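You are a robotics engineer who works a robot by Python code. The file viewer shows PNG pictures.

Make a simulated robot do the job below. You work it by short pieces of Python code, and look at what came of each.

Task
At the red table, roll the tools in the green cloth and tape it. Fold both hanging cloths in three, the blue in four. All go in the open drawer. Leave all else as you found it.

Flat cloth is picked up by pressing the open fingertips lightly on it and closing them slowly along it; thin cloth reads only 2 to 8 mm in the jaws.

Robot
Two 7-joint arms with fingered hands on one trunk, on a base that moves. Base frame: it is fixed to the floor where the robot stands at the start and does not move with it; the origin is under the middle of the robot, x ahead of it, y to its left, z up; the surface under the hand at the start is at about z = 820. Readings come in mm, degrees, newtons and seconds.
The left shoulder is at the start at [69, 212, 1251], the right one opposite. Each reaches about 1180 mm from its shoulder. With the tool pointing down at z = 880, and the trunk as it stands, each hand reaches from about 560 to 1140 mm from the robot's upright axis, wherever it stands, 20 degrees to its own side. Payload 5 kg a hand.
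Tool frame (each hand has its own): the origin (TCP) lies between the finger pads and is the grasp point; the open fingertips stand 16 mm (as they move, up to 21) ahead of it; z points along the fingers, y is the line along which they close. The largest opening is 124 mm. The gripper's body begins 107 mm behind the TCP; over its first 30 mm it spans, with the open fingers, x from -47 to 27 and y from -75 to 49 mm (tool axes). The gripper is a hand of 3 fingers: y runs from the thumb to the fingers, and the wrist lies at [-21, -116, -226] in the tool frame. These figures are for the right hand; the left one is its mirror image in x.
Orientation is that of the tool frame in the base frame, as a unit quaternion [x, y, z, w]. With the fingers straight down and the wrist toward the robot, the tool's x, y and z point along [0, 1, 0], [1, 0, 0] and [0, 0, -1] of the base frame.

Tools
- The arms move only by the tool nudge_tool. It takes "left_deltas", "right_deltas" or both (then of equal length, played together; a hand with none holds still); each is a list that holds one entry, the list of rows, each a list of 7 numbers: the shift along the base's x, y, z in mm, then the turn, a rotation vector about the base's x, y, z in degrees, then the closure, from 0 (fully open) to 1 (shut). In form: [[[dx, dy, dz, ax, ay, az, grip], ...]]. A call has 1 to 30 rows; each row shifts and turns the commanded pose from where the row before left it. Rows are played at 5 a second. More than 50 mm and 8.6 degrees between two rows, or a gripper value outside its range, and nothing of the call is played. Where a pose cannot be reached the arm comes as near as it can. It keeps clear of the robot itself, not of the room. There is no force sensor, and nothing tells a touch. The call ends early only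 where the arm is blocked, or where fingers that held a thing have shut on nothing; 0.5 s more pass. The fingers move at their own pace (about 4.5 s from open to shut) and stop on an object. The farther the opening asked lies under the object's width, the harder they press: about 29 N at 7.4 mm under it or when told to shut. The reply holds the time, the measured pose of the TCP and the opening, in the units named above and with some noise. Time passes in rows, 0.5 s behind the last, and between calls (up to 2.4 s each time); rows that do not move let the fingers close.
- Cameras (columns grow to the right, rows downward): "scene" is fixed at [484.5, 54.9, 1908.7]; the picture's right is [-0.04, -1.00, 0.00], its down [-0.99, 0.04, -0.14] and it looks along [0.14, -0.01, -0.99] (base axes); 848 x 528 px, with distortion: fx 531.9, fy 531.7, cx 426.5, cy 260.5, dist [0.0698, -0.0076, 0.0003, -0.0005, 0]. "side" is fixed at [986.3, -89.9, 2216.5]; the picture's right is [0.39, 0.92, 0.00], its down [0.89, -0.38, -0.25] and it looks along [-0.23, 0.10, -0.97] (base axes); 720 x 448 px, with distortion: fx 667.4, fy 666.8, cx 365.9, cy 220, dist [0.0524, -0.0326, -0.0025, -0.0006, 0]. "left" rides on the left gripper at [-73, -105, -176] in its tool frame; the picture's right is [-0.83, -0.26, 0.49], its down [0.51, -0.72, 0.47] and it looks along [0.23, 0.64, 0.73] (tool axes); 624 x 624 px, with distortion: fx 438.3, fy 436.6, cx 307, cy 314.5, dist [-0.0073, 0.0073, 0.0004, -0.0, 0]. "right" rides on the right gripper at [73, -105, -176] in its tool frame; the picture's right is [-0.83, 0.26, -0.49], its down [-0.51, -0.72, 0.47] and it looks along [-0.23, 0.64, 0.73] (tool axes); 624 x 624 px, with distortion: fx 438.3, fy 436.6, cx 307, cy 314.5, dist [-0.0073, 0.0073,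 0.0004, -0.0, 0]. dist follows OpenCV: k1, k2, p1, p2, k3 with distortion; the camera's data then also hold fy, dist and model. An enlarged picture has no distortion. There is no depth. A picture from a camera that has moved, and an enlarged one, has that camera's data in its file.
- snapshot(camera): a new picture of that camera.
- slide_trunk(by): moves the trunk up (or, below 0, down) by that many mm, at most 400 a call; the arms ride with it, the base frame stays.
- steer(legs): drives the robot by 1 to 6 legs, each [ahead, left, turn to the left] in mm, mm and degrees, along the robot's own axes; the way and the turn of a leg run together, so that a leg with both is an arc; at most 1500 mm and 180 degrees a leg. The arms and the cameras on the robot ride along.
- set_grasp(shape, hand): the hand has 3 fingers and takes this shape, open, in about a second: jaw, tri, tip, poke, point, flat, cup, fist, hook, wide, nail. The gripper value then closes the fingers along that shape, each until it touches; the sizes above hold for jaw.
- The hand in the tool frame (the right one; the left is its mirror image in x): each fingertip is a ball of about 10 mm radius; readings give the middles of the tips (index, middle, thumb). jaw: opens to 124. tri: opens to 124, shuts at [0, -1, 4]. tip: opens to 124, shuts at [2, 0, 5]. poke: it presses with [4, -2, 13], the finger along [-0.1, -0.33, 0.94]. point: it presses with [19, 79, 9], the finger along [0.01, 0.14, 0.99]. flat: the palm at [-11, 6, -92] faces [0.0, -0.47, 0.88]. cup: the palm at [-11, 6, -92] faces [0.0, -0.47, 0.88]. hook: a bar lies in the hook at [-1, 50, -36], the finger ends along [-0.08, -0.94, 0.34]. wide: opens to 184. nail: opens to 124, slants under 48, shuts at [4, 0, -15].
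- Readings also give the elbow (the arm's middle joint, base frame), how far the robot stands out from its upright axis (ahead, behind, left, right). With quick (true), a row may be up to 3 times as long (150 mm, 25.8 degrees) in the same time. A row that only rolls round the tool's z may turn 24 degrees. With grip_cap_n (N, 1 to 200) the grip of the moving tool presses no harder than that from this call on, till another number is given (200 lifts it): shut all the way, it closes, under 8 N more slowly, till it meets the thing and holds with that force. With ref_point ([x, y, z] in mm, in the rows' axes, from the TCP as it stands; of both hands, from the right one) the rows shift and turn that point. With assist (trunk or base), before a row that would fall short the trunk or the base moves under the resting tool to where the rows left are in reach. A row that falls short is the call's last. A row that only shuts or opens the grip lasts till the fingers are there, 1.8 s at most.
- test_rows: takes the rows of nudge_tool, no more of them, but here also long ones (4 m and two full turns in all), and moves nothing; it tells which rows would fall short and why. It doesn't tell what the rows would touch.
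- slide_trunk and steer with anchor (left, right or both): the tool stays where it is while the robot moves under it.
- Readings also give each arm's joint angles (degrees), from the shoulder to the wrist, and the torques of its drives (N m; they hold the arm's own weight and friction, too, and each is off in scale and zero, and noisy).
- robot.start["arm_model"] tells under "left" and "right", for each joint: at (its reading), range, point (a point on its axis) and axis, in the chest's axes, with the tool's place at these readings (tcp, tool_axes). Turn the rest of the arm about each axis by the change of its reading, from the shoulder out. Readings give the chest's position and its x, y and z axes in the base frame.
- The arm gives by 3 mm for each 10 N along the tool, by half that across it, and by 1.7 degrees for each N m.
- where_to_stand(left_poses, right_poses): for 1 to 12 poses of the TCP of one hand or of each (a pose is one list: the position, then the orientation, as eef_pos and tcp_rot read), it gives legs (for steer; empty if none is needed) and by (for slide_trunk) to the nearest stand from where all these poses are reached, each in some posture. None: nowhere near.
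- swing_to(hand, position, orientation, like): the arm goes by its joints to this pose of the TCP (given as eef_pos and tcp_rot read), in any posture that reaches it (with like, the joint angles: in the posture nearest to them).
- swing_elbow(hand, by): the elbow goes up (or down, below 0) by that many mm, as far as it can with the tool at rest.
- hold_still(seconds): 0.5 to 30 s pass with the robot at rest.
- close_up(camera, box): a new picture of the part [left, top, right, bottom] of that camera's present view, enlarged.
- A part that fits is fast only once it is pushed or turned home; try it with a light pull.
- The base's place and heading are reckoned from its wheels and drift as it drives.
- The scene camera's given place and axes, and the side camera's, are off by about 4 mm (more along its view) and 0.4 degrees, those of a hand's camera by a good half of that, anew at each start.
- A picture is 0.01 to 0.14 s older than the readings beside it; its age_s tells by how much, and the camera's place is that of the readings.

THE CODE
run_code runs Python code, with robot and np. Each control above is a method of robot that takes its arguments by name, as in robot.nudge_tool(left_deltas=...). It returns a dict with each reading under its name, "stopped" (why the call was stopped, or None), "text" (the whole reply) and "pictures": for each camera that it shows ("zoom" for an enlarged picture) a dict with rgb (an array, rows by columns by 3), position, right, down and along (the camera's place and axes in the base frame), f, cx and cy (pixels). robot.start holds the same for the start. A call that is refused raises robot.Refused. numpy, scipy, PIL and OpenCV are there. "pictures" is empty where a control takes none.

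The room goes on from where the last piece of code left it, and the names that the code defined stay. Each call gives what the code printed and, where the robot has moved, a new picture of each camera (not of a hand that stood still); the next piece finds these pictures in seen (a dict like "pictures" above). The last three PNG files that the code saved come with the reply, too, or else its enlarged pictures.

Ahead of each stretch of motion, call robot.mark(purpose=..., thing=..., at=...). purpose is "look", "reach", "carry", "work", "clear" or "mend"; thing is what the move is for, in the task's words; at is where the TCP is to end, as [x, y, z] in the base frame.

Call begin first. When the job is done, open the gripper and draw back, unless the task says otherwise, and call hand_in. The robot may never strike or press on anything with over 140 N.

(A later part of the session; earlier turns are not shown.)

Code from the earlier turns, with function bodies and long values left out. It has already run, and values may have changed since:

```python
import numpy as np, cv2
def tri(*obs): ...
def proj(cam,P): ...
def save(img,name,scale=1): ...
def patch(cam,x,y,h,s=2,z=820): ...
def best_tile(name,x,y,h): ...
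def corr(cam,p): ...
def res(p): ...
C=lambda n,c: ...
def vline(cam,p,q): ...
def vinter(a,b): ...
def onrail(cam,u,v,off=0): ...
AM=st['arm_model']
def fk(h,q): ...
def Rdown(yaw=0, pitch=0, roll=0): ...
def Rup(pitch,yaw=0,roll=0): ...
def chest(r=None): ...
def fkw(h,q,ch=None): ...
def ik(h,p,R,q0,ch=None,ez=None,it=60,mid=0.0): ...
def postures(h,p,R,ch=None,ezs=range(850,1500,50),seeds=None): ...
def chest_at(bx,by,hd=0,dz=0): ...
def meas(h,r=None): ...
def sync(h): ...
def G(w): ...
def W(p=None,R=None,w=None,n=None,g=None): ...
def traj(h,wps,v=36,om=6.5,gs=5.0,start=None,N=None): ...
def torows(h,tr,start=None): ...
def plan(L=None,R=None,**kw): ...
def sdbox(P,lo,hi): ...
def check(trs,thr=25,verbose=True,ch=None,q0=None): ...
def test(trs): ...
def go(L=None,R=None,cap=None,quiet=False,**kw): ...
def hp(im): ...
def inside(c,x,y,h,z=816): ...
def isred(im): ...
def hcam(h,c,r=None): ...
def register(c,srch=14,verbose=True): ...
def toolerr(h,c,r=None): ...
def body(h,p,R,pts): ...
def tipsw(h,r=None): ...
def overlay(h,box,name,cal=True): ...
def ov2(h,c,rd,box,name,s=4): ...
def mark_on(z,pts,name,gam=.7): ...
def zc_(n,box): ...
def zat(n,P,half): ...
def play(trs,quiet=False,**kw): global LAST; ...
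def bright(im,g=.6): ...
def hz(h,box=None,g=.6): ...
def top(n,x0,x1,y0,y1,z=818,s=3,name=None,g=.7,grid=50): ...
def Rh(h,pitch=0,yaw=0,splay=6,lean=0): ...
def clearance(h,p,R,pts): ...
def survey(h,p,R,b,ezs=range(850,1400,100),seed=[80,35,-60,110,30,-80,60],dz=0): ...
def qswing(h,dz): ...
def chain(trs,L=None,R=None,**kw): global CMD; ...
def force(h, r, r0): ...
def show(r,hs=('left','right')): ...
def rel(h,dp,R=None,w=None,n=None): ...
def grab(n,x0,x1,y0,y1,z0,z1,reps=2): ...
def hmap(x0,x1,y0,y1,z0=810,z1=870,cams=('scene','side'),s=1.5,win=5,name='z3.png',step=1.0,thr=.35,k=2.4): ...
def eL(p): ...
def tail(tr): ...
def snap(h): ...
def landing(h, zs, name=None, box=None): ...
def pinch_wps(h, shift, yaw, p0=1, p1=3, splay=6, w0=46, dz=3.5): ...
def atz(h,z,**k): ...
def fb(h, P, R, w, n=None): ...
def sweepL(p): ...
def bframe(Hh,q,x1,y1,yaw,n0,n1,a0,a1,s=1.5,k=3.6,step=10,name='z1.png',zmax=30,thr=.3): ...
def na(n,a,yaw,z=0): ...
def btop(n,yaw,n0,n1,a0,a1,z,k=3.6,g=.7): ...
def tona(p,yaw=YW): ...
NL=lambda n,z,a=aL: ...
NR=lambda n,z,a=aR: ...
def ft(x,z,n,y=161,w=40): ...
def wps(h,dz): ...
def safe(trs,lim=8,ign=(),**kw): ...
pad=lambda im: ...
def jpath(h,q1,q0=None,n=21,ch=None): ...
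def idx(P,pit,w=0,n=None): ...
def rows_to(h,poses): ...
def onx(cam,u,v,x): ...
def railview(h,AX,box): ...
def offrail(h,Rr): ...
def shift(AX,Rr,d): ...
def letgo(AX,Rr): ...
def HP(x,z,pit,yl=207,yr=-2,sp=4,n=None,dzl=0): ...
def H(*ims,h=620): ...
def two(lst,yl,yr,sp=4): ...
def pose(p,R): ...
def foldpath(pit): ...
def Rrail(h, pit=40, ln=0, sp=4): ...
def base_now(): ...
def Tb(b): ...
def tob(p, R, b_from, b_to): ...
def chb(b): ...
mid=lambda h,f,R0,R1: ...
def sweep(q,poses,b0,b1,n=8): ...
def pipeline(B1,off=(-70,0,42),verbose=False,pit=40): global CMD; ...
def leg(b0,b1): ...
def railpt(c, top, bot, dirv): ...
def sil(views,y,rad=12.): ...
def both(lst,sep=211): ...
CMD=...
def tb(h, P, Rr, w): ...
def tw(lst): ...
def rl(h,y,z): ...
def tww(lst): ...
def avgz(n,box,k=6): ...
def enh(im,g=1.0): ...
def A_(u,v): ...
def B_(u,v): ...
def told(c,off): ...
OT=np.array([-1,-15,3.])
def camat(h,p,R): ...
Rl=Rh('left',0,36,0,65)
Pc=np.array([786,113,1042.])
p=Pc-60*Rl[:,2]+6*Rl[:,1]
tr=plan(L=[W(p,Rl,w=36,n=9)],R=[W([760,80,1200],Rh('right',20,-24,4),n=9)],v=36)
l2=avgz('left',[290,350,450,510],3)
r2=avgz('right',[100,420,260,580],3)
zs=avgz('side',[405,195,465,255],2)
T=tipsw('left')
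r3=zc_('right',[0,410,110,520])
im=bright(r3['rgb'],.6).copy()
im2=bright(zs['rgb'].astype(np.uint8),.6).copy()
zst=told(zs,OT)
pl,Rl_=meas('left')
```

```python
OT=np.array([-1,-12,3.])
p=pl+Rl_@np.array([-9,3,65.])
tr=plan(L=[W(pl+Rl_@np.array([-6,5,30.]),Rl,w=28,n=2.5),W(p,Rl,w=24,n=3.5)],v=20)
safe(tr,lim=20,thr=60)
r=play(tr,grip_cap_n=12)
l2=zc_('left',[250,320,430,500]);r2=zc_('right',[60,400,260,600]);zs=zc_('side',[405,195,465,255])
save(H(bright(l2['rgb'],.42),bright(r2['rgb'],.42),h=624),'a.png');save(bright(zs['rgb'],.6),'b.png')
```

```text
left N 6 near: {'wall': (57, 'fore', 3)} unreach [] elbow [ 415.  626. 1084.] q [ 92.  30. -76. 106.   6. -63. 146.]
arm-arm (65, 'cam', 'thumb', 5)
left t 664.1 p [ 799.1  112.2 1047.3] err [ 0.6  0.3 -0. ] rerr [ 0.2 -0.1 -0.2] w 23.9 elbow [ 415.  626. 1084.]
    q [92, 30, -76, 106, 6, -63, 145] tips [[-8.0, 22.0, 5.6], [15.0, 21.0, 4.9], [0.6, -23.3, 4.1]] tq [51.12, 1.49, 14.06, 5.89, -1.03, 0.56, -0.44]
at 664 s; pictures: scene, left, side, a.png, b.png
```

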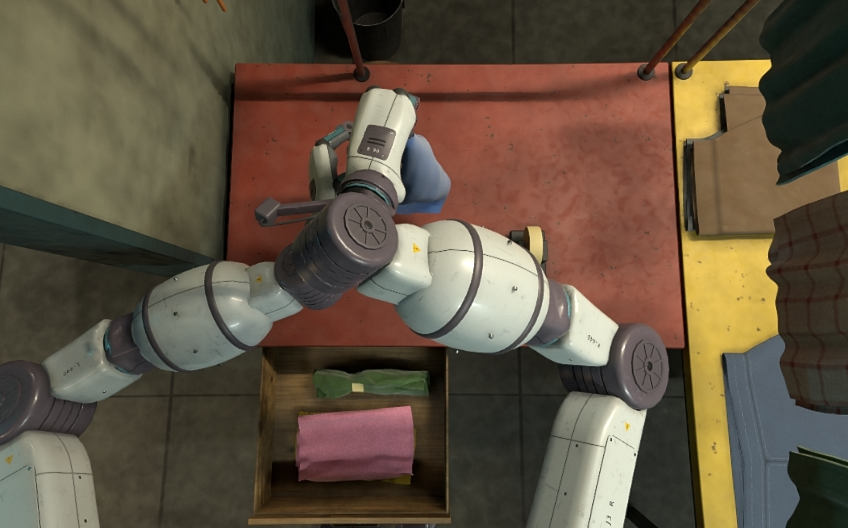

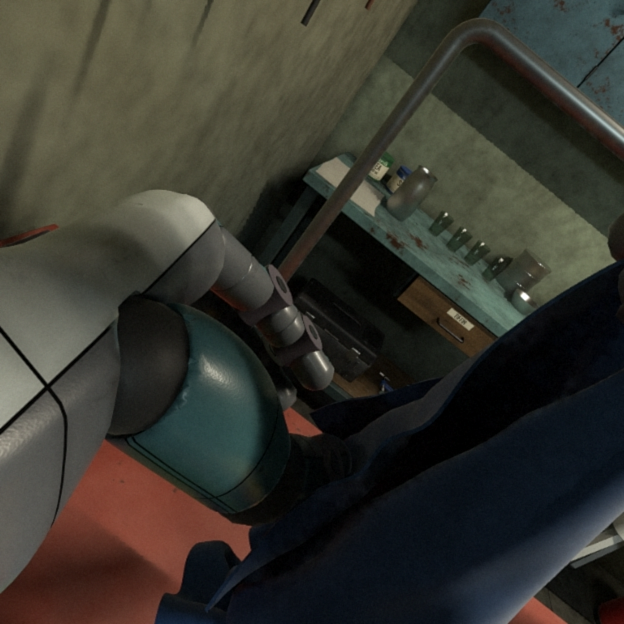

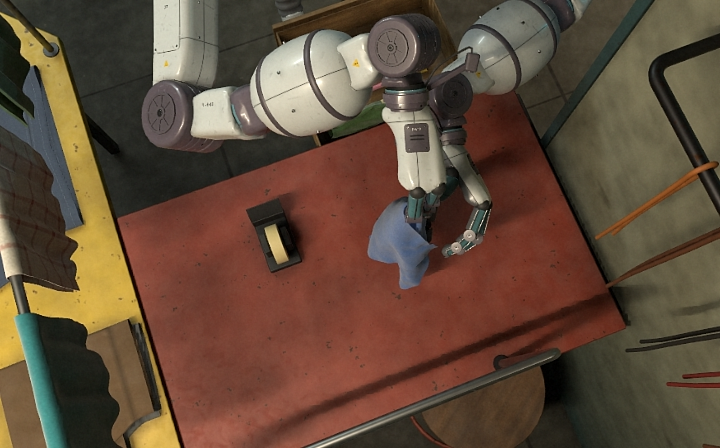

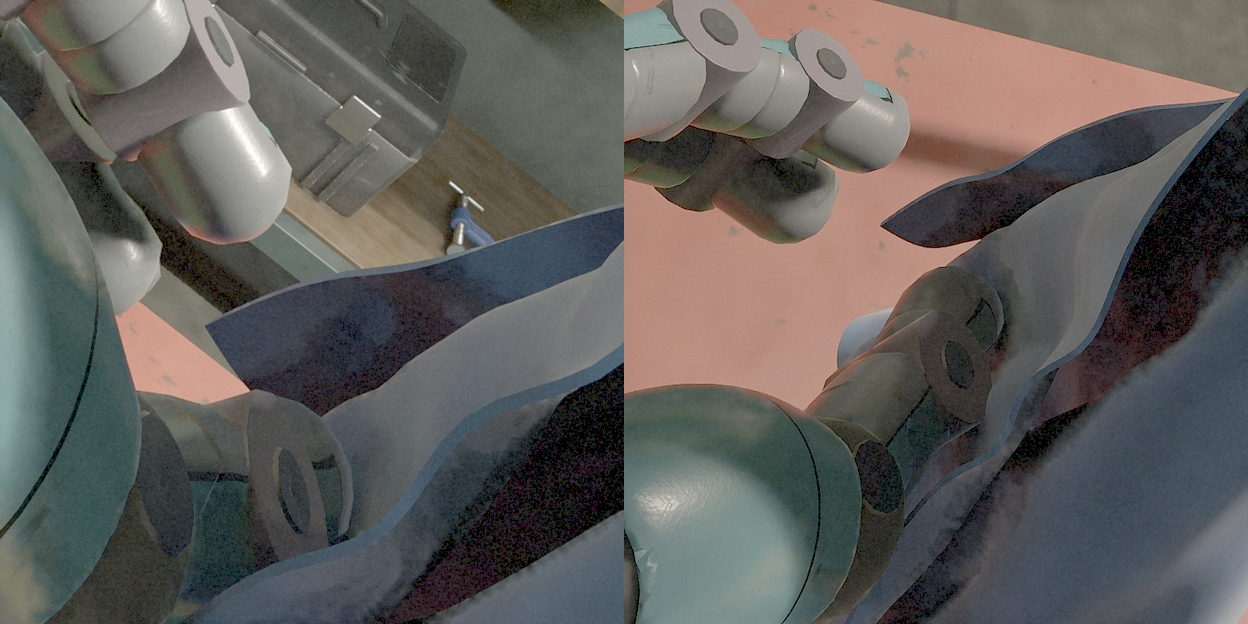

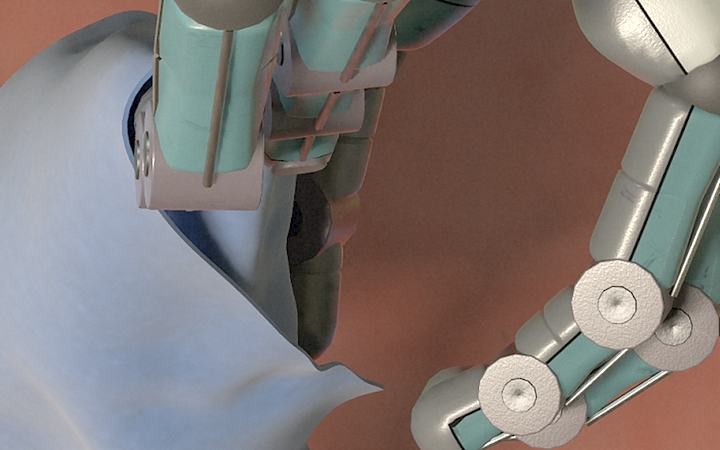

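```python
pl,Rl_=meas('left');zst=told(zs,OT)
X,e=tri((l2,207,327),(zst,383,388));print(X,e,((X-pl)@Rl_).round(1))
def curve(ca,pa,cb,poly):
    poly=np.array(poly,float);t=np.r_[0,np.cumsum(np.linalg.norm(np.diff(poly,axis=0),axis=1))];ts=np.arange(0,t[-1],1.5)
    c=[tri((ca,*pa),(cb,u,v)) for u,v in zip(np.interp(ts,t,poly[:,0]),np.interp(ts,t,poly[:,1]))]
    return min(c,key=lambda k:k[1][0]+k[1][1])
up=[(383,388),(340,365),(320,368),(290,340),(240,285),(165,215)];lo=[(383,388),(340,405),(315,430),(305,450)]
for a in ((280,287),(350,272),(440,255),(560,218)):
    X,e=curve(l2,a,zst,up);print('up',X,e,((X-pl)@Rl_).round(1))
for a in ((228,360),(245,385)):
    X,e=curve(l2,a,zst,lo);print('lo',X,e,((X-pl)@Rl_).round(1))
```

```text
[ 804.4  110.5 1039.1] [0.5, 0.5] [5.5 3.3 7.5]
up [ 805.6  107.2 1052.3] [0.0, 0.0] [-7.9  2.4  5. ]
up [ 803.7  102.4 1063.2] [0.0, 0.0] [-18.9  -2.    2.9]
up [ 801.1   96.4 1076.1] [0.0, 0.0] [-32.   -7.5   0.4]
up [ 801.9   89.  1091.2] [0.0, 0.0] [-48.5 -11.2  -0.2]
lo [ 803.7  105.5 1037.1] [0.1, 0.1] [ 5.8 -0.2 11.7]
lo [ 803.4  101.1 1035.4] [0.1, 0.1] [ 5.9 -3.  15.5]
at 664 s; pictures: none, as the robot has not moved
```

```python
Rl=Rh('left',0,23,0,65)
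p=pl+Rl_@np.array([-4,-1,20.])
tr=plan(L=[W(p,Rl,w=18,n=4)],v=20)
safe(tr,lim=20,thr=60)
r=play(tr,grip_cap_n=12)
l2=zc_('left',[250,320,430,500]);r2=zc_('right',[60,400,260,600]);zs=zc_('side',[405,215,465,275])
save(H(bright(l2['rgb'],.42),bright(r2['rgb'],.42),h=624),'a.png');save(bright(zs['rgb'],.6),'b.png')
```

```text
left N 4 near: {'wall': (26, 'fore', 3)} unreach [] elbow [ 416.  640. 1104.] q [ 94.  32. -78. 101.  14. -45. 138.]
arm-arm (65, 'cam', 'thumb', 0)
left t 666.1 p [ 810.5   95.9 1041.8] err [ 0.6  0.3 -0.6] rerr [ 0.2 -0.1  0.1] w 19.2 elbow [ 416.  639. 1104.]
    q [94, 32, -78, 101, 14, -45, 138] tips [[-8.1, 17.8, 4.4], [16.3, 19.2, 3.2], [0.1, -17.0, 3.5]] tq [52.9, 1.86, 15.06, 5.89, -0.84, 0.63, -0.43]
at 666 s; pictures: scene, left, side, a.png, b.png
```

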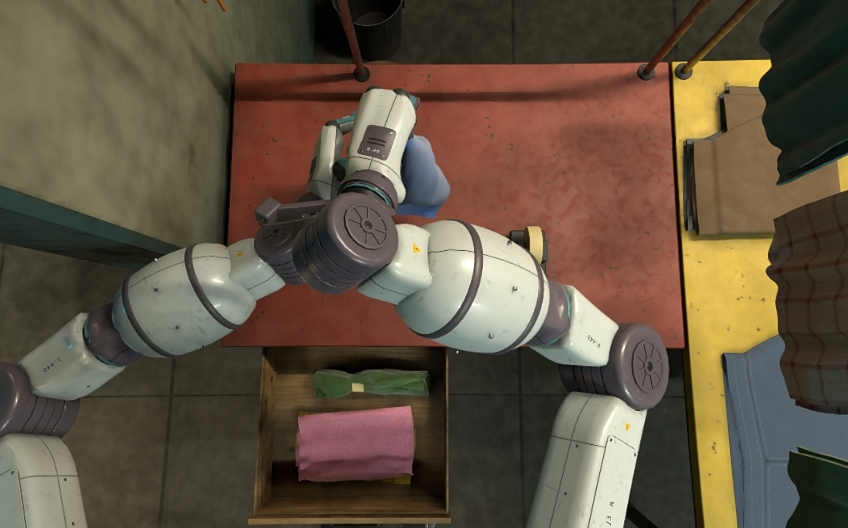

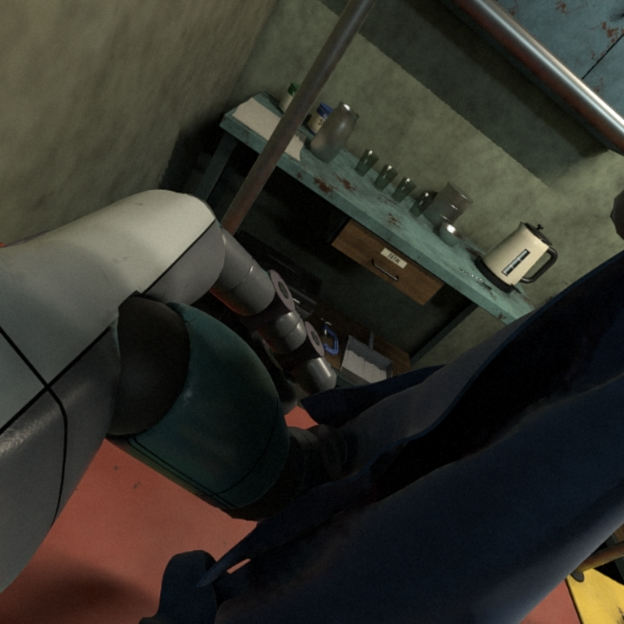

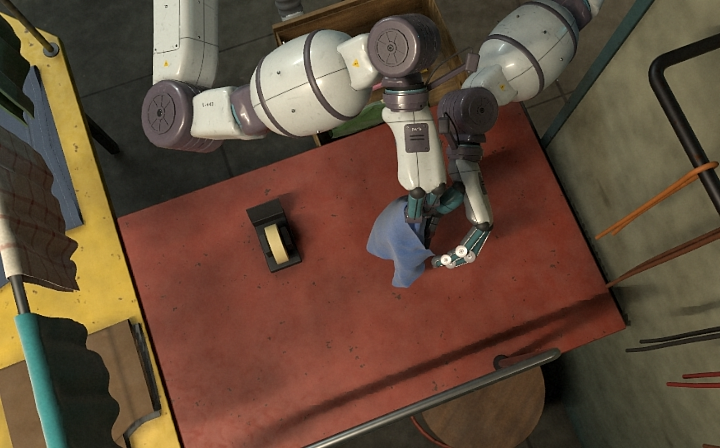

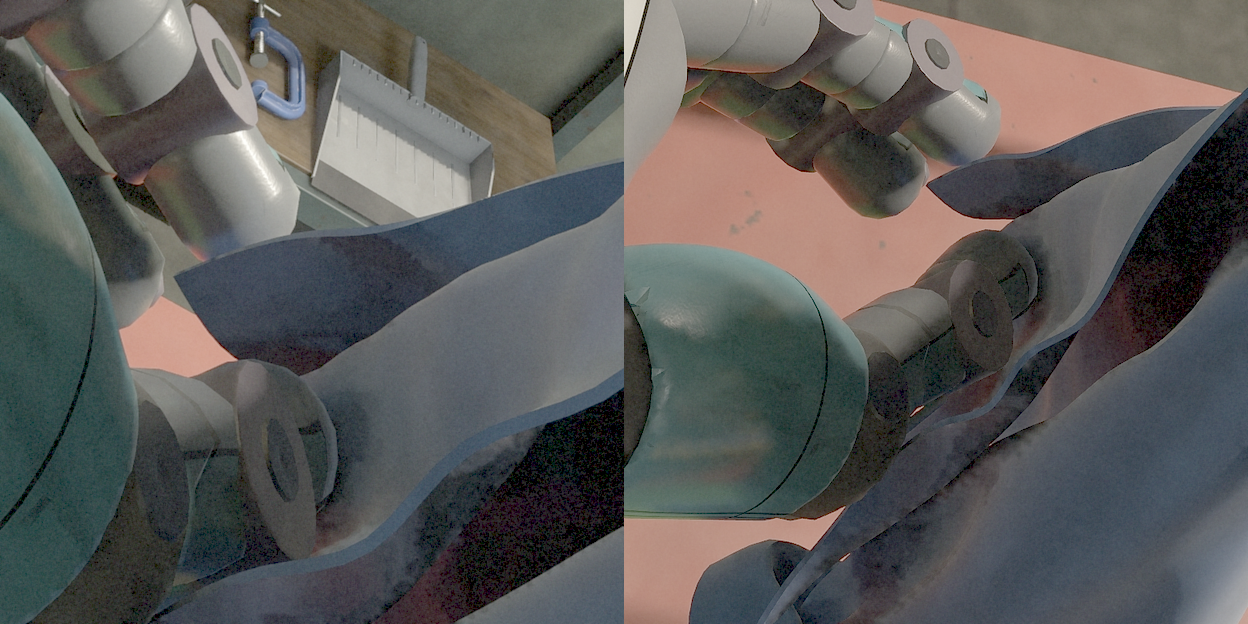

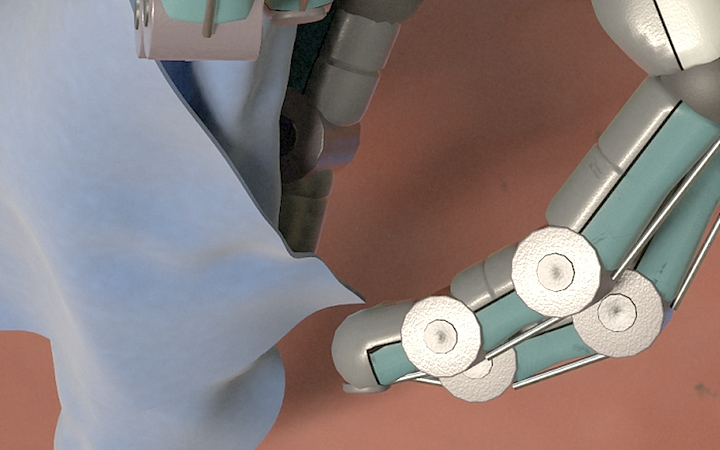

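```python
pl,Rl_=meas('left');zst=told(zs,OT)
X,e=tri((l2,173,277),(zst,365,303));print(X,e,((X-pl)@Rl_).round(1))
up=[(365,303),(340,280),(318,255),(295,253),(270,222),(225,155),(165,70)];lo=[(365,303),(335,305),(305,320),(275,348),(240,370)]
for a in ((240,250),(300,235),(380,228),(480,198)):
    X,e=curve(l2,a,zst,up);print('up',X,e,((X-pl)@Rl_).round(1))
for a in ((205,325),(237,358)):
    X,e=curve(l2,a,zst,lo);print('lo',X,e,((X-pl)@Rl_).round(1))
```

```text
[ 817.3  100.8 1037.2] [1.2, 1.2] [5.  8.2 0.3]
up [ 817.3   97.4 1048.3] [0.0, 0.0] [-6.4  6.9 -1.6]
up [ 814.5   93.9 1058.1] [0.0, 0.0] [-16.2   2.9  -3.8]
up [ 809.    89.4 1070. ] [0.0, 0.0] [-27.8  -3.9  -7.1]
up [ 807.2   83.7 1083.2] [0.0, 0.0] [-41.7  -7.7  -8.6]
lo [ 814.5   94.6 1035. ] [0.1, 0.1] [5.  3.2 5.4]
lo [ 814.1   87.1 1032.3] [0.0, 0.0] [ 4.6 -0.2 12.6]
at 666 s; pictures: none, as the robot has not moved
```

```python
tr=plan(L=[W(pl+Rl_@np.array([-4,7,11.]),Rl,w=12,n=2),W(pl+Rl_@np.array([-4,9,12.]),Rl,w=0,n=3),W(n=2)],v=20)
safe(tr,lim=15,thr=60)
r=play(tr,grip_cap_n=12)
l2=zc_('left',[250,320,430,500]);r2=zc_('right',[60,400,260,600]);zs=zc_('side',[405,215,465,275])
save(H(bright(l2['rgb'],.42),bright(r2['rgb'],.42),h=624),'a.png');save(bright(zs['rgb'],.6),'b.png')
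```

```text
left N 7 near: {'wall': (24, 'fore', 2)} unreach [] elbow [ 422.  628. 1104.] q [ 95.  30. -78.  98.  15. -44. 138.]
arm-arm (60, 'cam', 'thumb', 6)
left t 669.2 p [ 824.6   88.2 1039.9] err [ 0.9  0.3 -0.4] rerr [ 0.3 -0.1  0.1] w 7.8 elbow [ 422.  627. 1102.]
    q [94, 30, -78, 98, 14, -44, 137] tips [[-9.2, 10.6, 4.3], [15.7, 10.5, 3.1], [-1.0, -8.5, 1.0]] tq [54.5, 1.21, 14.82, 5.91, -0.83, 0.69, -0.42]
at 669 s; pictures: scene, left, side, a.png, b.png
```

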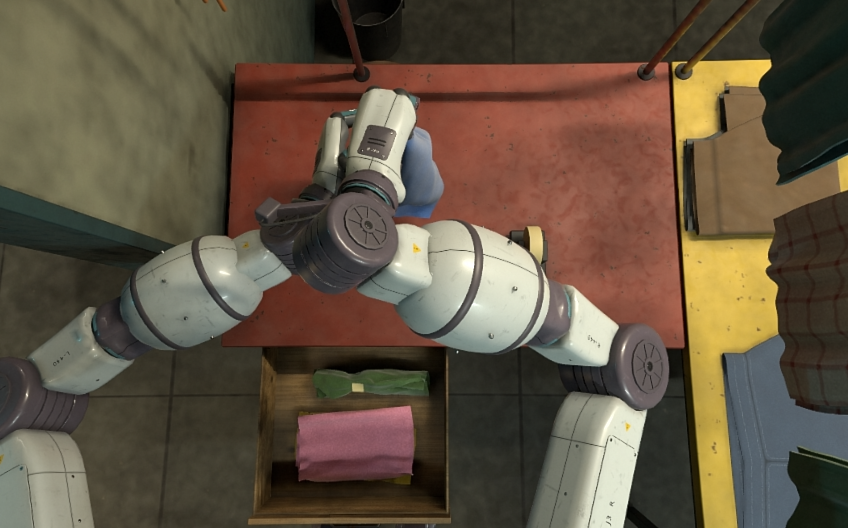

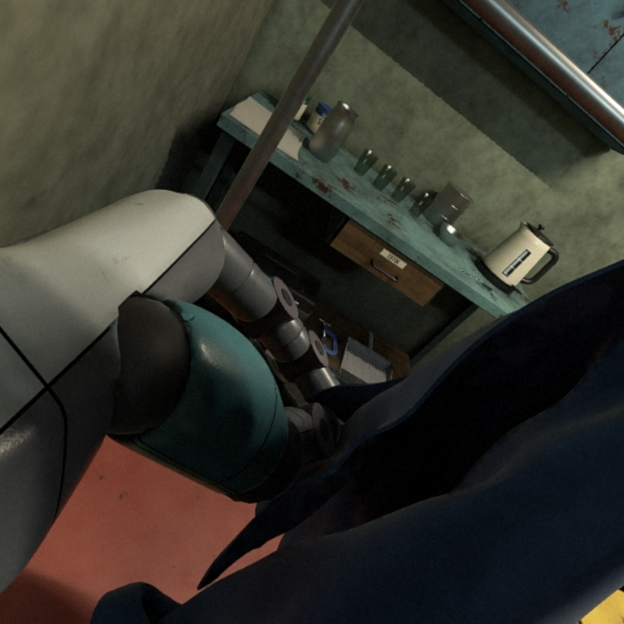

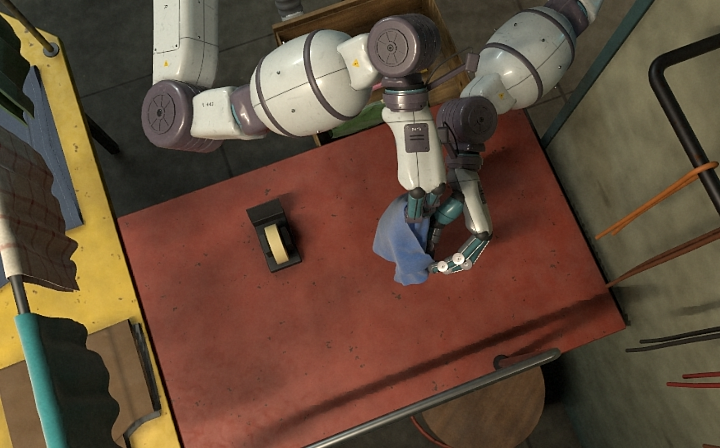

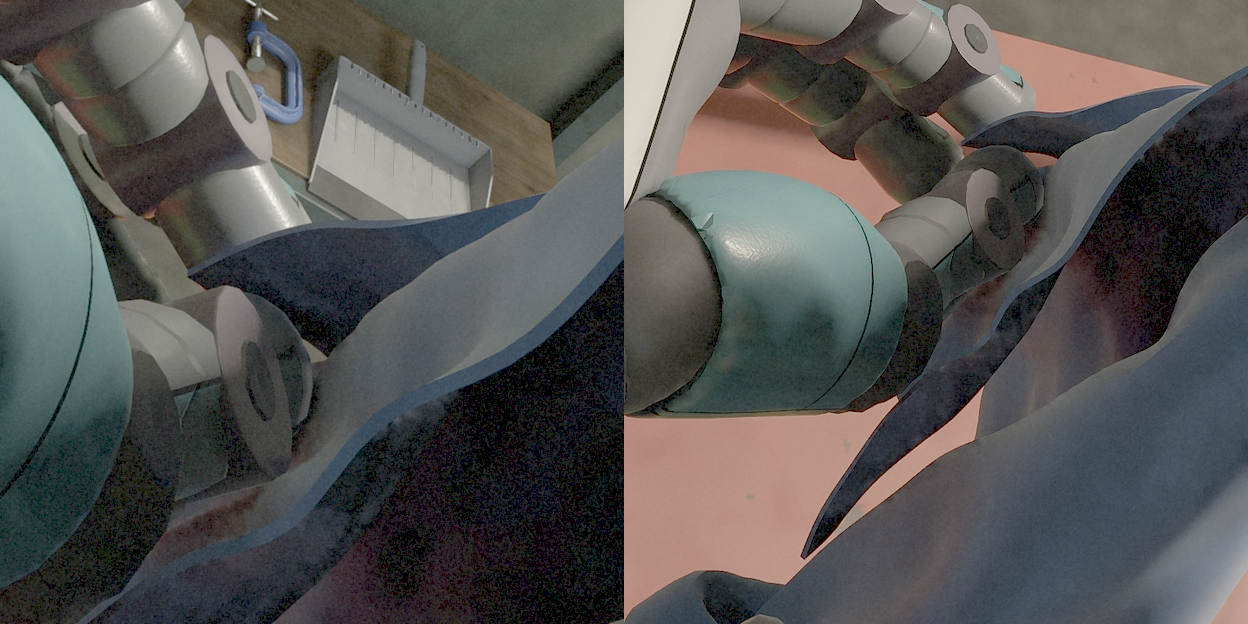

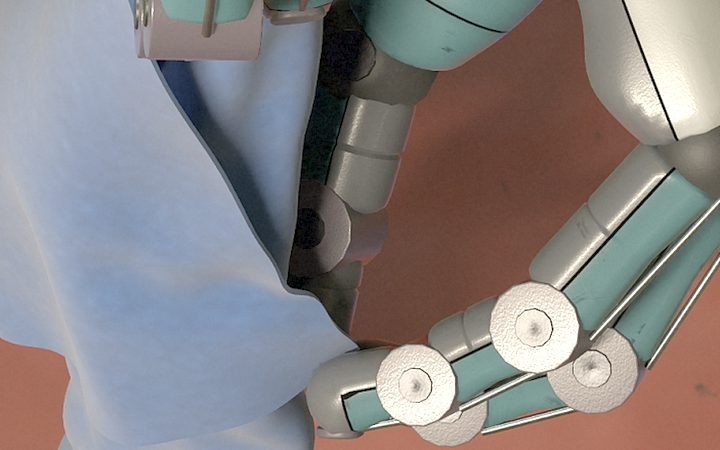

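```python
X,e=tri((zc_('left',[150,520,254,624]),*(np.array([199-150,587-520])*6)),(r2,805-624,557));print('C',X,e)
robot.mark(purpose='work',thing='blue cloth: spread it by two corners',at=[790,200,1130])
tr=plan(L=[W([815,150,1075],Rh('left',0,20,0,60)),W([790,205,1125],Rh('left',5,15,0,50))],R=[W([760,80,1200],Rh('right',20,-12,4)),W([760,80,1200],Rh('right',20,4,4))],v=20)
safe(tr,lim=15,thr=60)
r=play(tr,grip_cap_n=12)
```

```text
C [780.4  80.1 930.4] [5.7, 5.7]
left N 10 near: {'wall': (-12, 'fore', 7)} unreach [] elbow [ 384.  727. 1233.] q [112.  44. -87. 107.  42. -44. 113.]
right N 10 near: {} unreach [] elbow [ 390. -266. 1111.] q [ 91.  36. -42. 112.  36. -88.  40.]
arm-arm (62, 'cam', 'thumb', 0)
Traceback (most recent call last):
  File "code354", line 4, in <module>
    safe(tr,lim=15,thr=60)
    ~~~~^^^^^^^^^^^^^^^^^^
  File "code163", line 8, in safe
    if bad or aa<8 or re.search(r'unreach \[\d',s): raise RuntimeError(f'not safe {bad} {aa}')
                                                    ^^^^^^^^^^^^^^^^^^^^^^^^^^^^^^^^^^^^^^^^^^
RuntimeError: not safe [('wall', -12)] 62
at 669 s; pictures: 1360_zoom.png
```

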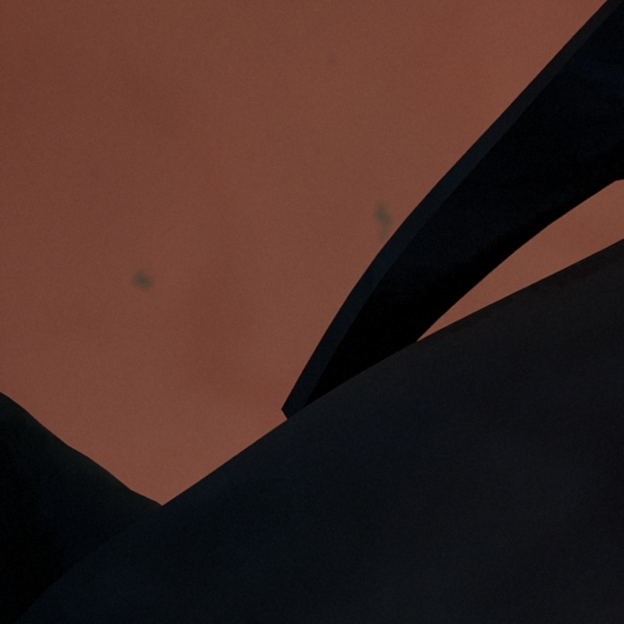

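```python
tr=plan(L=[W([785,130,1072],Rh('left',0,22,0,60)),W([725,180,1125],Rh('left',5,15,0,50))],R=[W([735,68,1200],Rh('right',20,-12,4)),W([695,55,1200],Rh('right',20,4,4))],v=20)
safe(tr,lim=15,thr=60)
r=play(tr,grip_cap_n=12)
l2=zc_('left',[250,320,430,500]);zs=zc_('side',[340,130,480,270])
save(H(bright(l2['rgb'],.42),bright(zs['rgb'],.6)[:,100:620],h=624),'a.png')
```

```text
left N 10 near: {'wall': (21, 'fore', 1)} unreach [] elbow [ 378.  733. 1216.] q [109.  45. -83. 117.  36. -52. 119.]
right N 10 near: {} unreach [] elbow [ 358. -303. 1103.] q [ 88.  41. -38. 122.  39. -92.  43.]
arm-arm (61, 'cam', 'thumb', 0)
left t 672.5 p [ 725.4  180.2 1124.2] err [ 0.4  0.2 -0.8] rerr [ 0.   0.1 -0.3] w 5.2 elbow [ 378.  734. 1218.]
    q [110, 45, -84, 116, 37, -51, 119] tips [[-8.4, 10.2, 4.0], [16.9, 9.4, 3.5], [-1.8, -7.1, 1.8]] tq [48.25, 1.0, 15.13, 1.23, -0.69, 0.69, -0.34]
right t 672.5 p [ 694.4   55.  1199.2] err [-0.6  0.  -0.8] rerr [-0.1  0.  -0.2] w 0.0 elbow [ 359. -301. 1101.]
    q [88, 41, -38, 122, 39, -92, 43] tips [[8.2, 4.9, 6.0], [-15.4, 4.0, 5.1], [-1.4, -11.2, 5.3]] tq [31.04, 6.76, 12.26, 3.51, -1.29, 1.44, 0.31]
at 673 s; pictures: scene, right, left, side, a.png
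```

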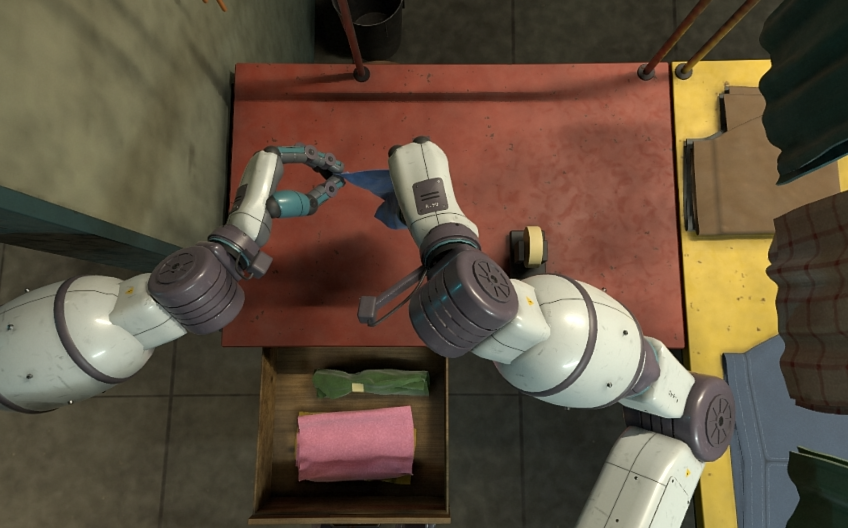

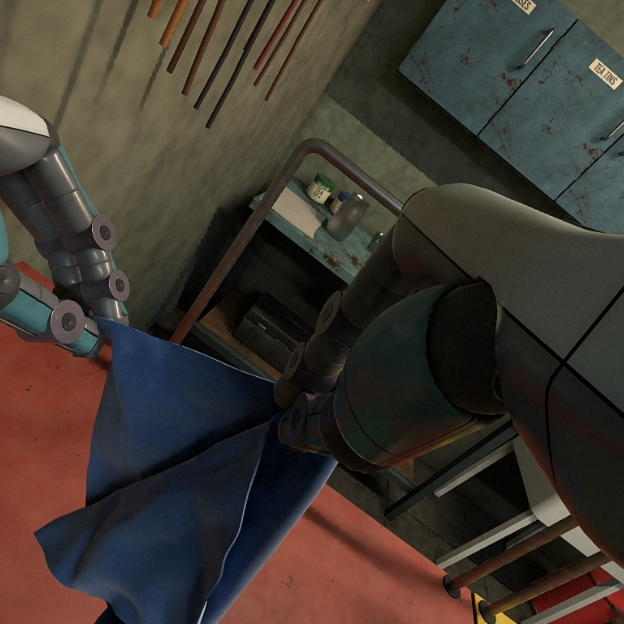

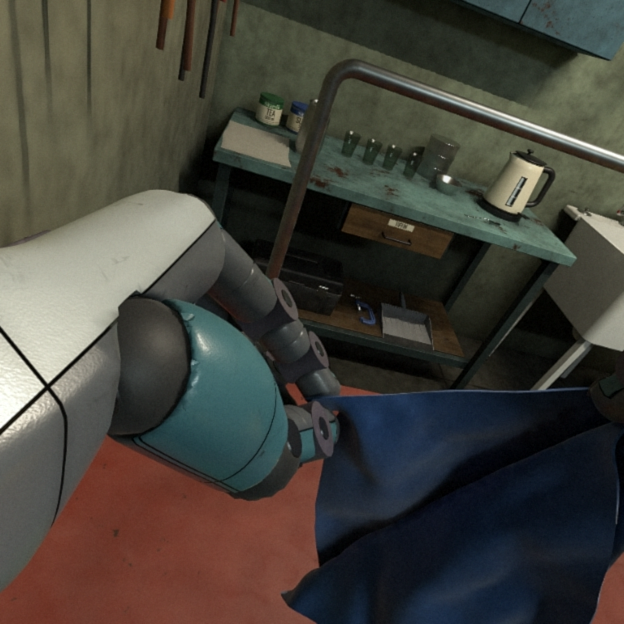

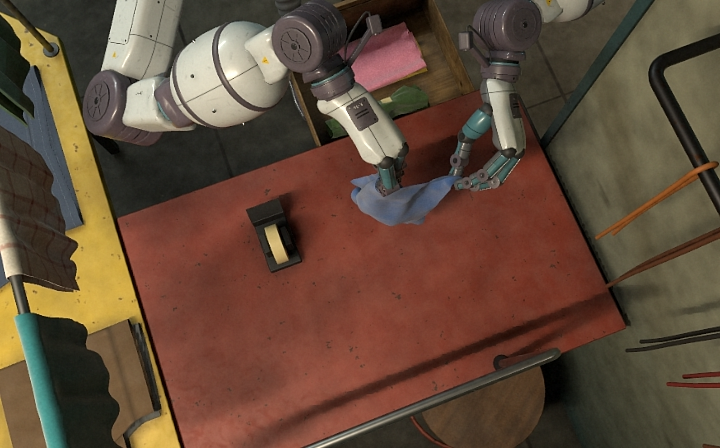

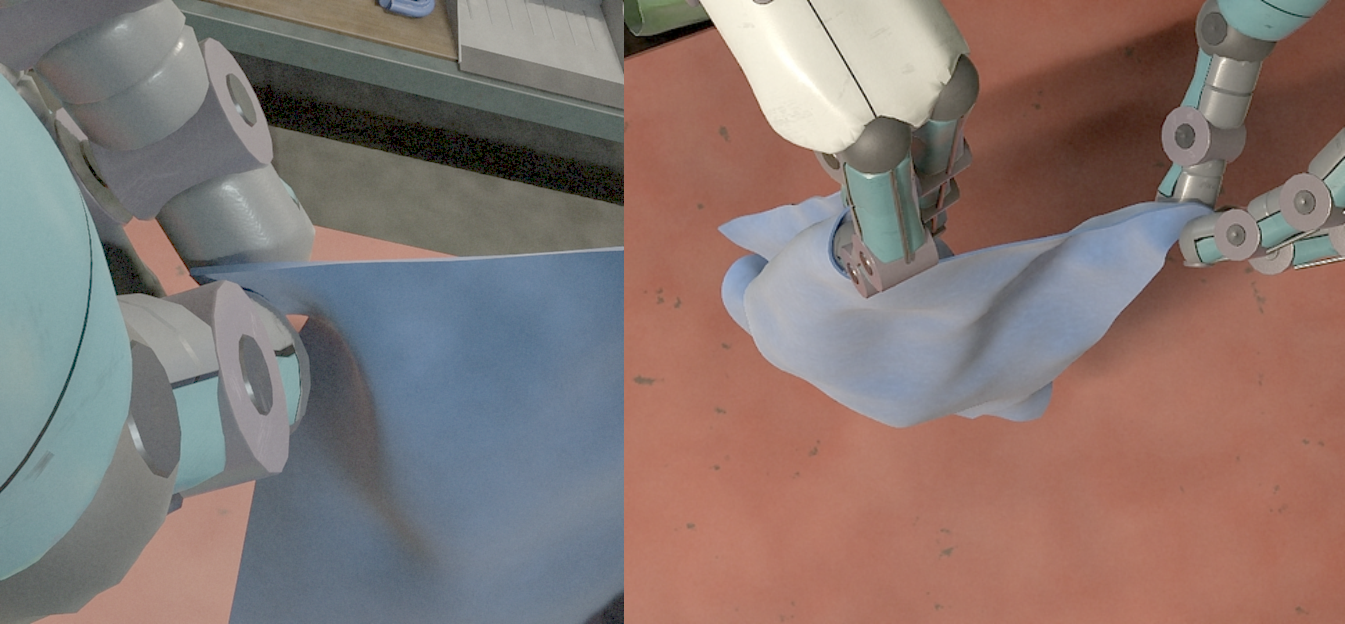

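```python
print(AM['left']['range'],AM['right']['range'])
for pl_,Rl_,pr_,Rr_ in (([700,170,1290],Rh('left',10,0,0,35),[690,70,1195],Rh('right',20,0,4,25)),([680,150,1320],Rh('left',10,0,0,35),[680,60,1220],Rh('right',20,0,4,30)),([660,140,1320],Rh('left',20,0,0,30),[660,50,1220],Rh('right',20,0,4,35))):
    tr=plan(L=[W(pl_,Rl_)],R=[W(pr_,Rr_)],v=20)
    check(tr,thr=70);print(max(np.linalg.norm(a[0]-b[0]) for a,b in zip(tr['left'],tr['right'])))
c1=hcam('left',snap('left'));c2=hcam('right',snap('right'))
print(tri((c1,282,596),(c2,35,535)))
```

```text
[[-66.0, 170.0], [-23.0, 147.0], [-147.0, 147.0], [2.0, 144.0], [-164.0, 164.0], [-115.0, 115.0], [-172.0, 172.0]] [[-66.0, 170.0], [-23.0, 147.0], [-147.0, 147.0], [2.0, 144.0], [-164.0, 164.0], [-115.0, 115.0], [-172.0, 172.0]]
left N 10 near: {'wall': (39, 'fore', 2)} unreach [] elbow [ 383.  714. 1348.] q [130.  42. -84. 111.  67. -57.  89.]
right N 10 near: {} unreach [] elbow [ 319. -311. 1045.] q [ 77.  42. -26. 121.  50. -78.  49.]
arm-arm (103, 'cam', 'cam', 1)
142.36920730270293
left N 12 near: {'wall': (41, 'fore', 0)} unreach [] elbow [ 389.  701. 1365.] q [132.  40. -82. 112.  68. -60.  91.]
right N 12 near: {} unreach [] elbow [ 312. -318. 1046.] q [ 76.  42. -22. 121.  56. -76.  49.]
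arm-arm (103, 'cam', 'cam', 1)
142.99730857937783
left N 13 near: {'wall': (42, 'fore', 0)} unreach [] elbow [ 391.  696. 1371.] q [133.  40. -83. 118.  56. -64.  96.]
right N 13 near: {} unreach [] elbow [ 286. -333. 1033.] q [ 72.  44. -17. 123.  60. -73.  49.]
arm-arm (101, 'cam', 'cam', 3)
143.52122476631908
(array([723.4, 134.2, 900.3]), [1.5, 1.5])
at 674 s; pictures: none, as the robot has not moved
```

```python
robot.mark(purpose='work',thing='blue cloth: hang it by one corner',at=[660,140,1320])
tr=plan(L=[W([700,165,1240],Rh('left',10,5,0,35)),W([660,135,1320],Rh('left',15,-5,0,12))],R=[W([680,55,1205],Rh('right',20,2,4,18)),W([660,55,1215],Rh('right',20,0,4,38))],v=22)
print(max(np.linalg.norm(a[0]-b[0]) for a,b in zip(tr['left'],tr['right'])))
safe(tr,lim=20,thr=70)
r=play(tr,grip_cap_n=12)
l2=zc_('left',[250,320,430,500]);r2=zc_('right',[150,280,400,530])
save(H(bright(l2['rgb'],.42),bright(r2['rgb'],.42),h=624),'a.png')
```

```text
142.74887042266457
left N 12 near: {'wall': (41, 'fore', 0)} unreach [] elbow [ 403.  644. 1429.] q [140.  32. -87. 112.  66. -75.  83.]
right N 12 near: {} unreach [] elbow [ 281. -330. 1023.] q [ 70.  44. -16. 122.  61. -71.  49.]
arm-arm (104, 'cam', 'cam', 0)
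left t 676.4 p [ 660.1  134.  1318.9] err [ 0.1 -1.  -1.1] rerr [ 0.2 -0.1  0. ] w 5.2 elbow [ 404.  643. 1426.]
    q [140, 32, -86, 112, 66, -75, 83] tips [[-8.4, 10.2, 4.0], [15.5, 7.3, 3.0], [0.6, -6.7, 0.6]] tq [47.68, -0.14, 13.89, -7.7, -1.12, 0.59, -0.23]
right t 676.4 p [ 659.5   54.4 1214.4] err [-0.5 -0.6 -0.6] rerr [-0.  -0.1  0.1] w 0.0 elbow [ 279. -333. 1025.]
    q [70, 44, -17, 122, 62, -70, 49] tips [[9.6, 4.6, 4.9], [-15.5, 3.2, 4.5], [-1.4, -11.2, 5.3]] tq [26.5, 15.92, 11.38, 5.01, -0.39, 1.75, 0.16]
at 676 s; pictures: scene, right, left, side, a.png
```

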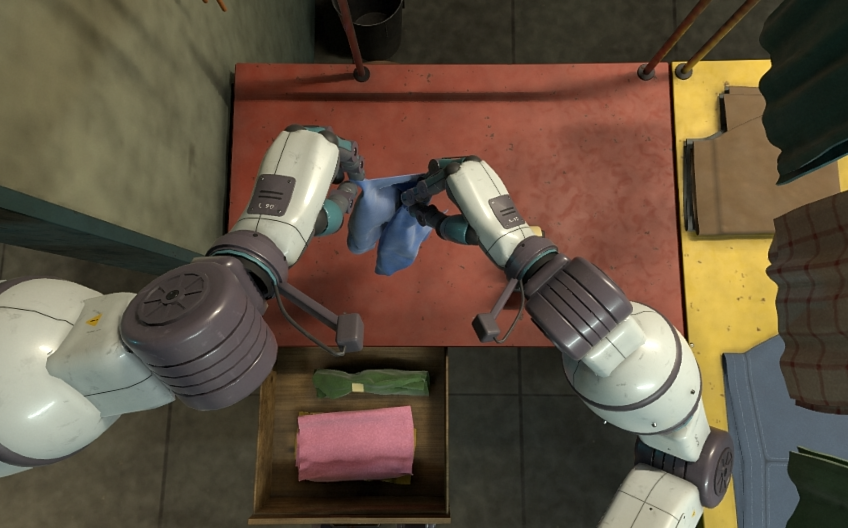

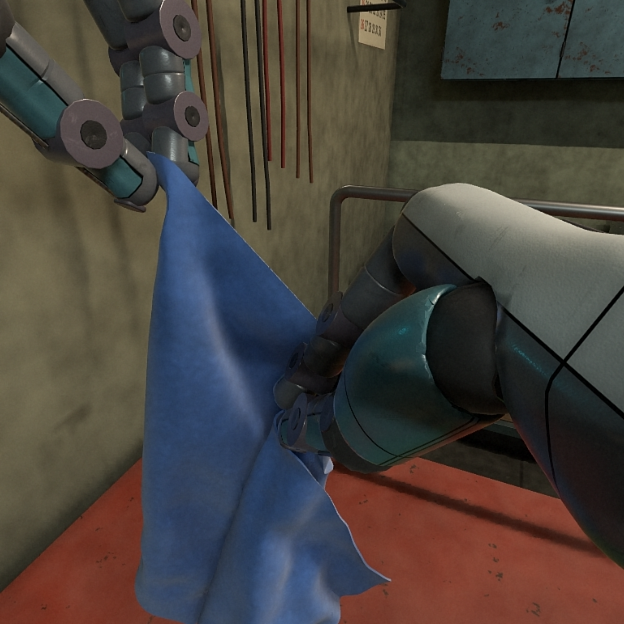

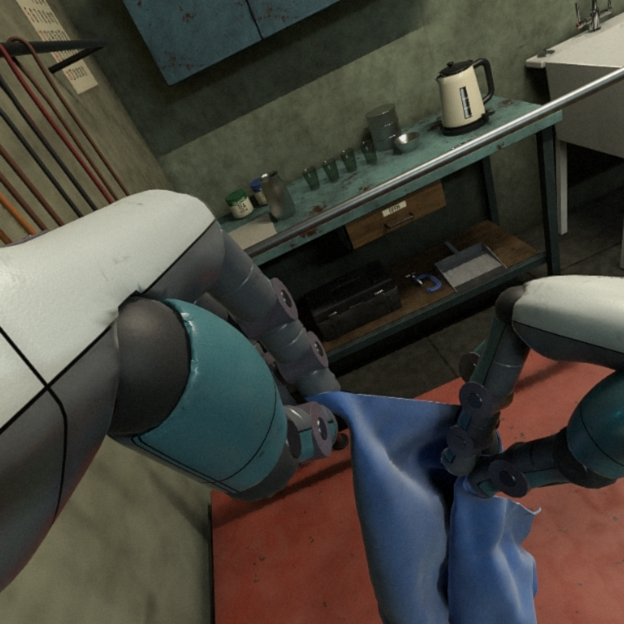

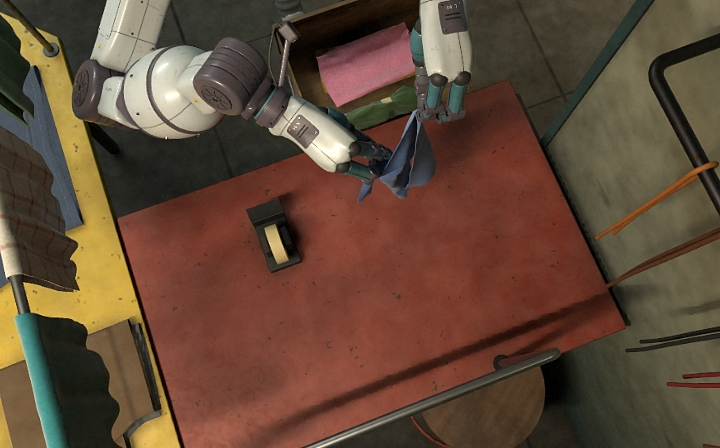

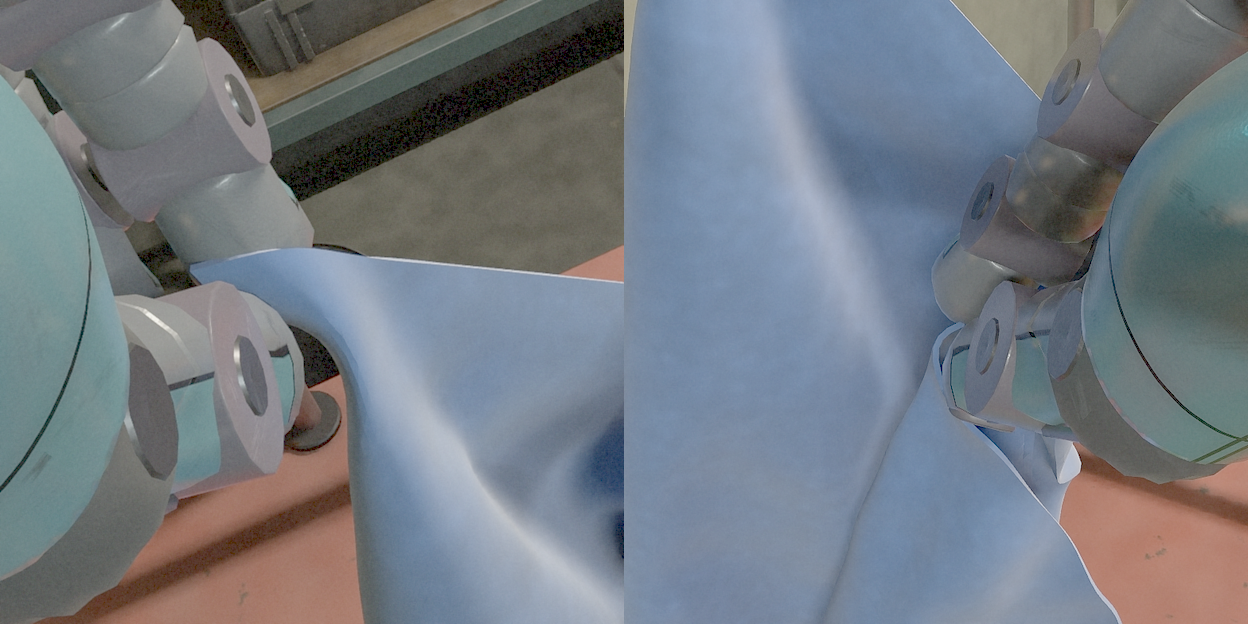

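```python
robot.mark(purpose='clear',thing='blue cloth: first hold',at=[650,-30,1130])
Rr=Rh('right',20,0,4,38);p0=CMD['right'][0].copy()
tr=plan(R=[W(p0,Rr,w=16,n=3.5),W(p0-35*Rr[:,2]+[0,-8,0],Rr,w=28,n=3),W([645,-25,1215],Rh('right',12,4,4,45),w=34),W([650,-30,1130],Rh('right',4,8,4,55),w=38)],v=24)
safe(tr,lim=20,thr=70)
r=play(tr,grip_cap_n=12)
```

```text
right N 14 near: {'sidecloth': (37, 'fore', 8)} unreach [] elbow [ 217. -348.  987.] q [ 57.  46.  -7. 107.  93. -71.  33.]
arm-arm (126, 'cam', 'cam', 4)
right t 680.7 p [ 649.2  -30.4 1129.2] err [-0.8 -0.4 -0.8] rerr [ 0.1 -0.1  0. ] w 36.9 elbow [ 216. -348.  985.]
    q [57, 46, -6, 107, 93, -71, 32] tips [[7.8, 28.7, 5.7], [-14.6, 28.4, 5.3], [0.0, -29.8, 3.4]] tq [25.27, 24.32, 11.18, 9.35, 1.13, 1.85, 0.06]
at 681 s; pictures: scene, right, side
```

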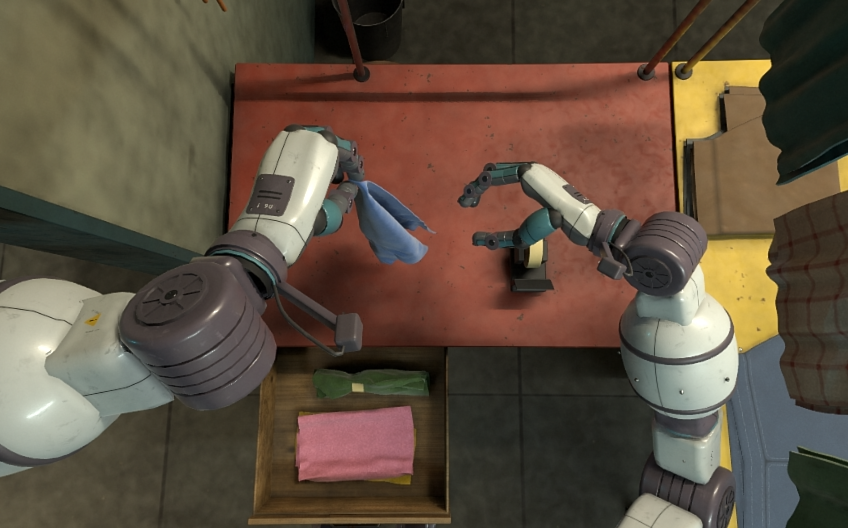

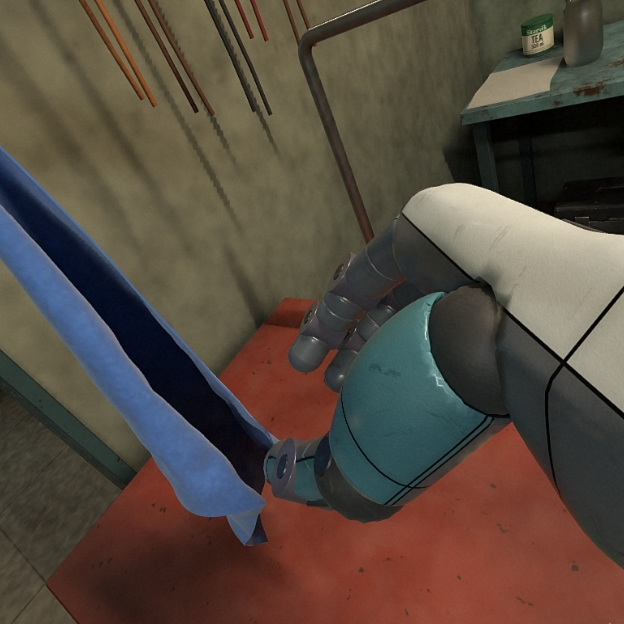

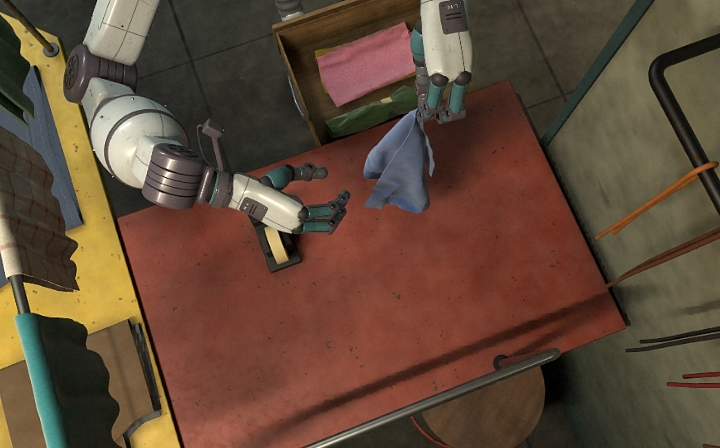

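```python
c1=hcam('left',snap('left'));c2=hcam('right',snap('right'))
zs=zc_('side',[340,100,480,240]);sc=zc_('scene',[310,150,470,310])
save(H(bright(c1['rgb'],.6),bright(c2['rgb'],.6),h=740),'a.png')
save(H(bright(zs['rgb'],.6)[:,100:620],bright(sc['rgb'],.6)[:,150:700],h=660),'b.png')
```

```text
at 683 s; pictures: a.png, b.png
```

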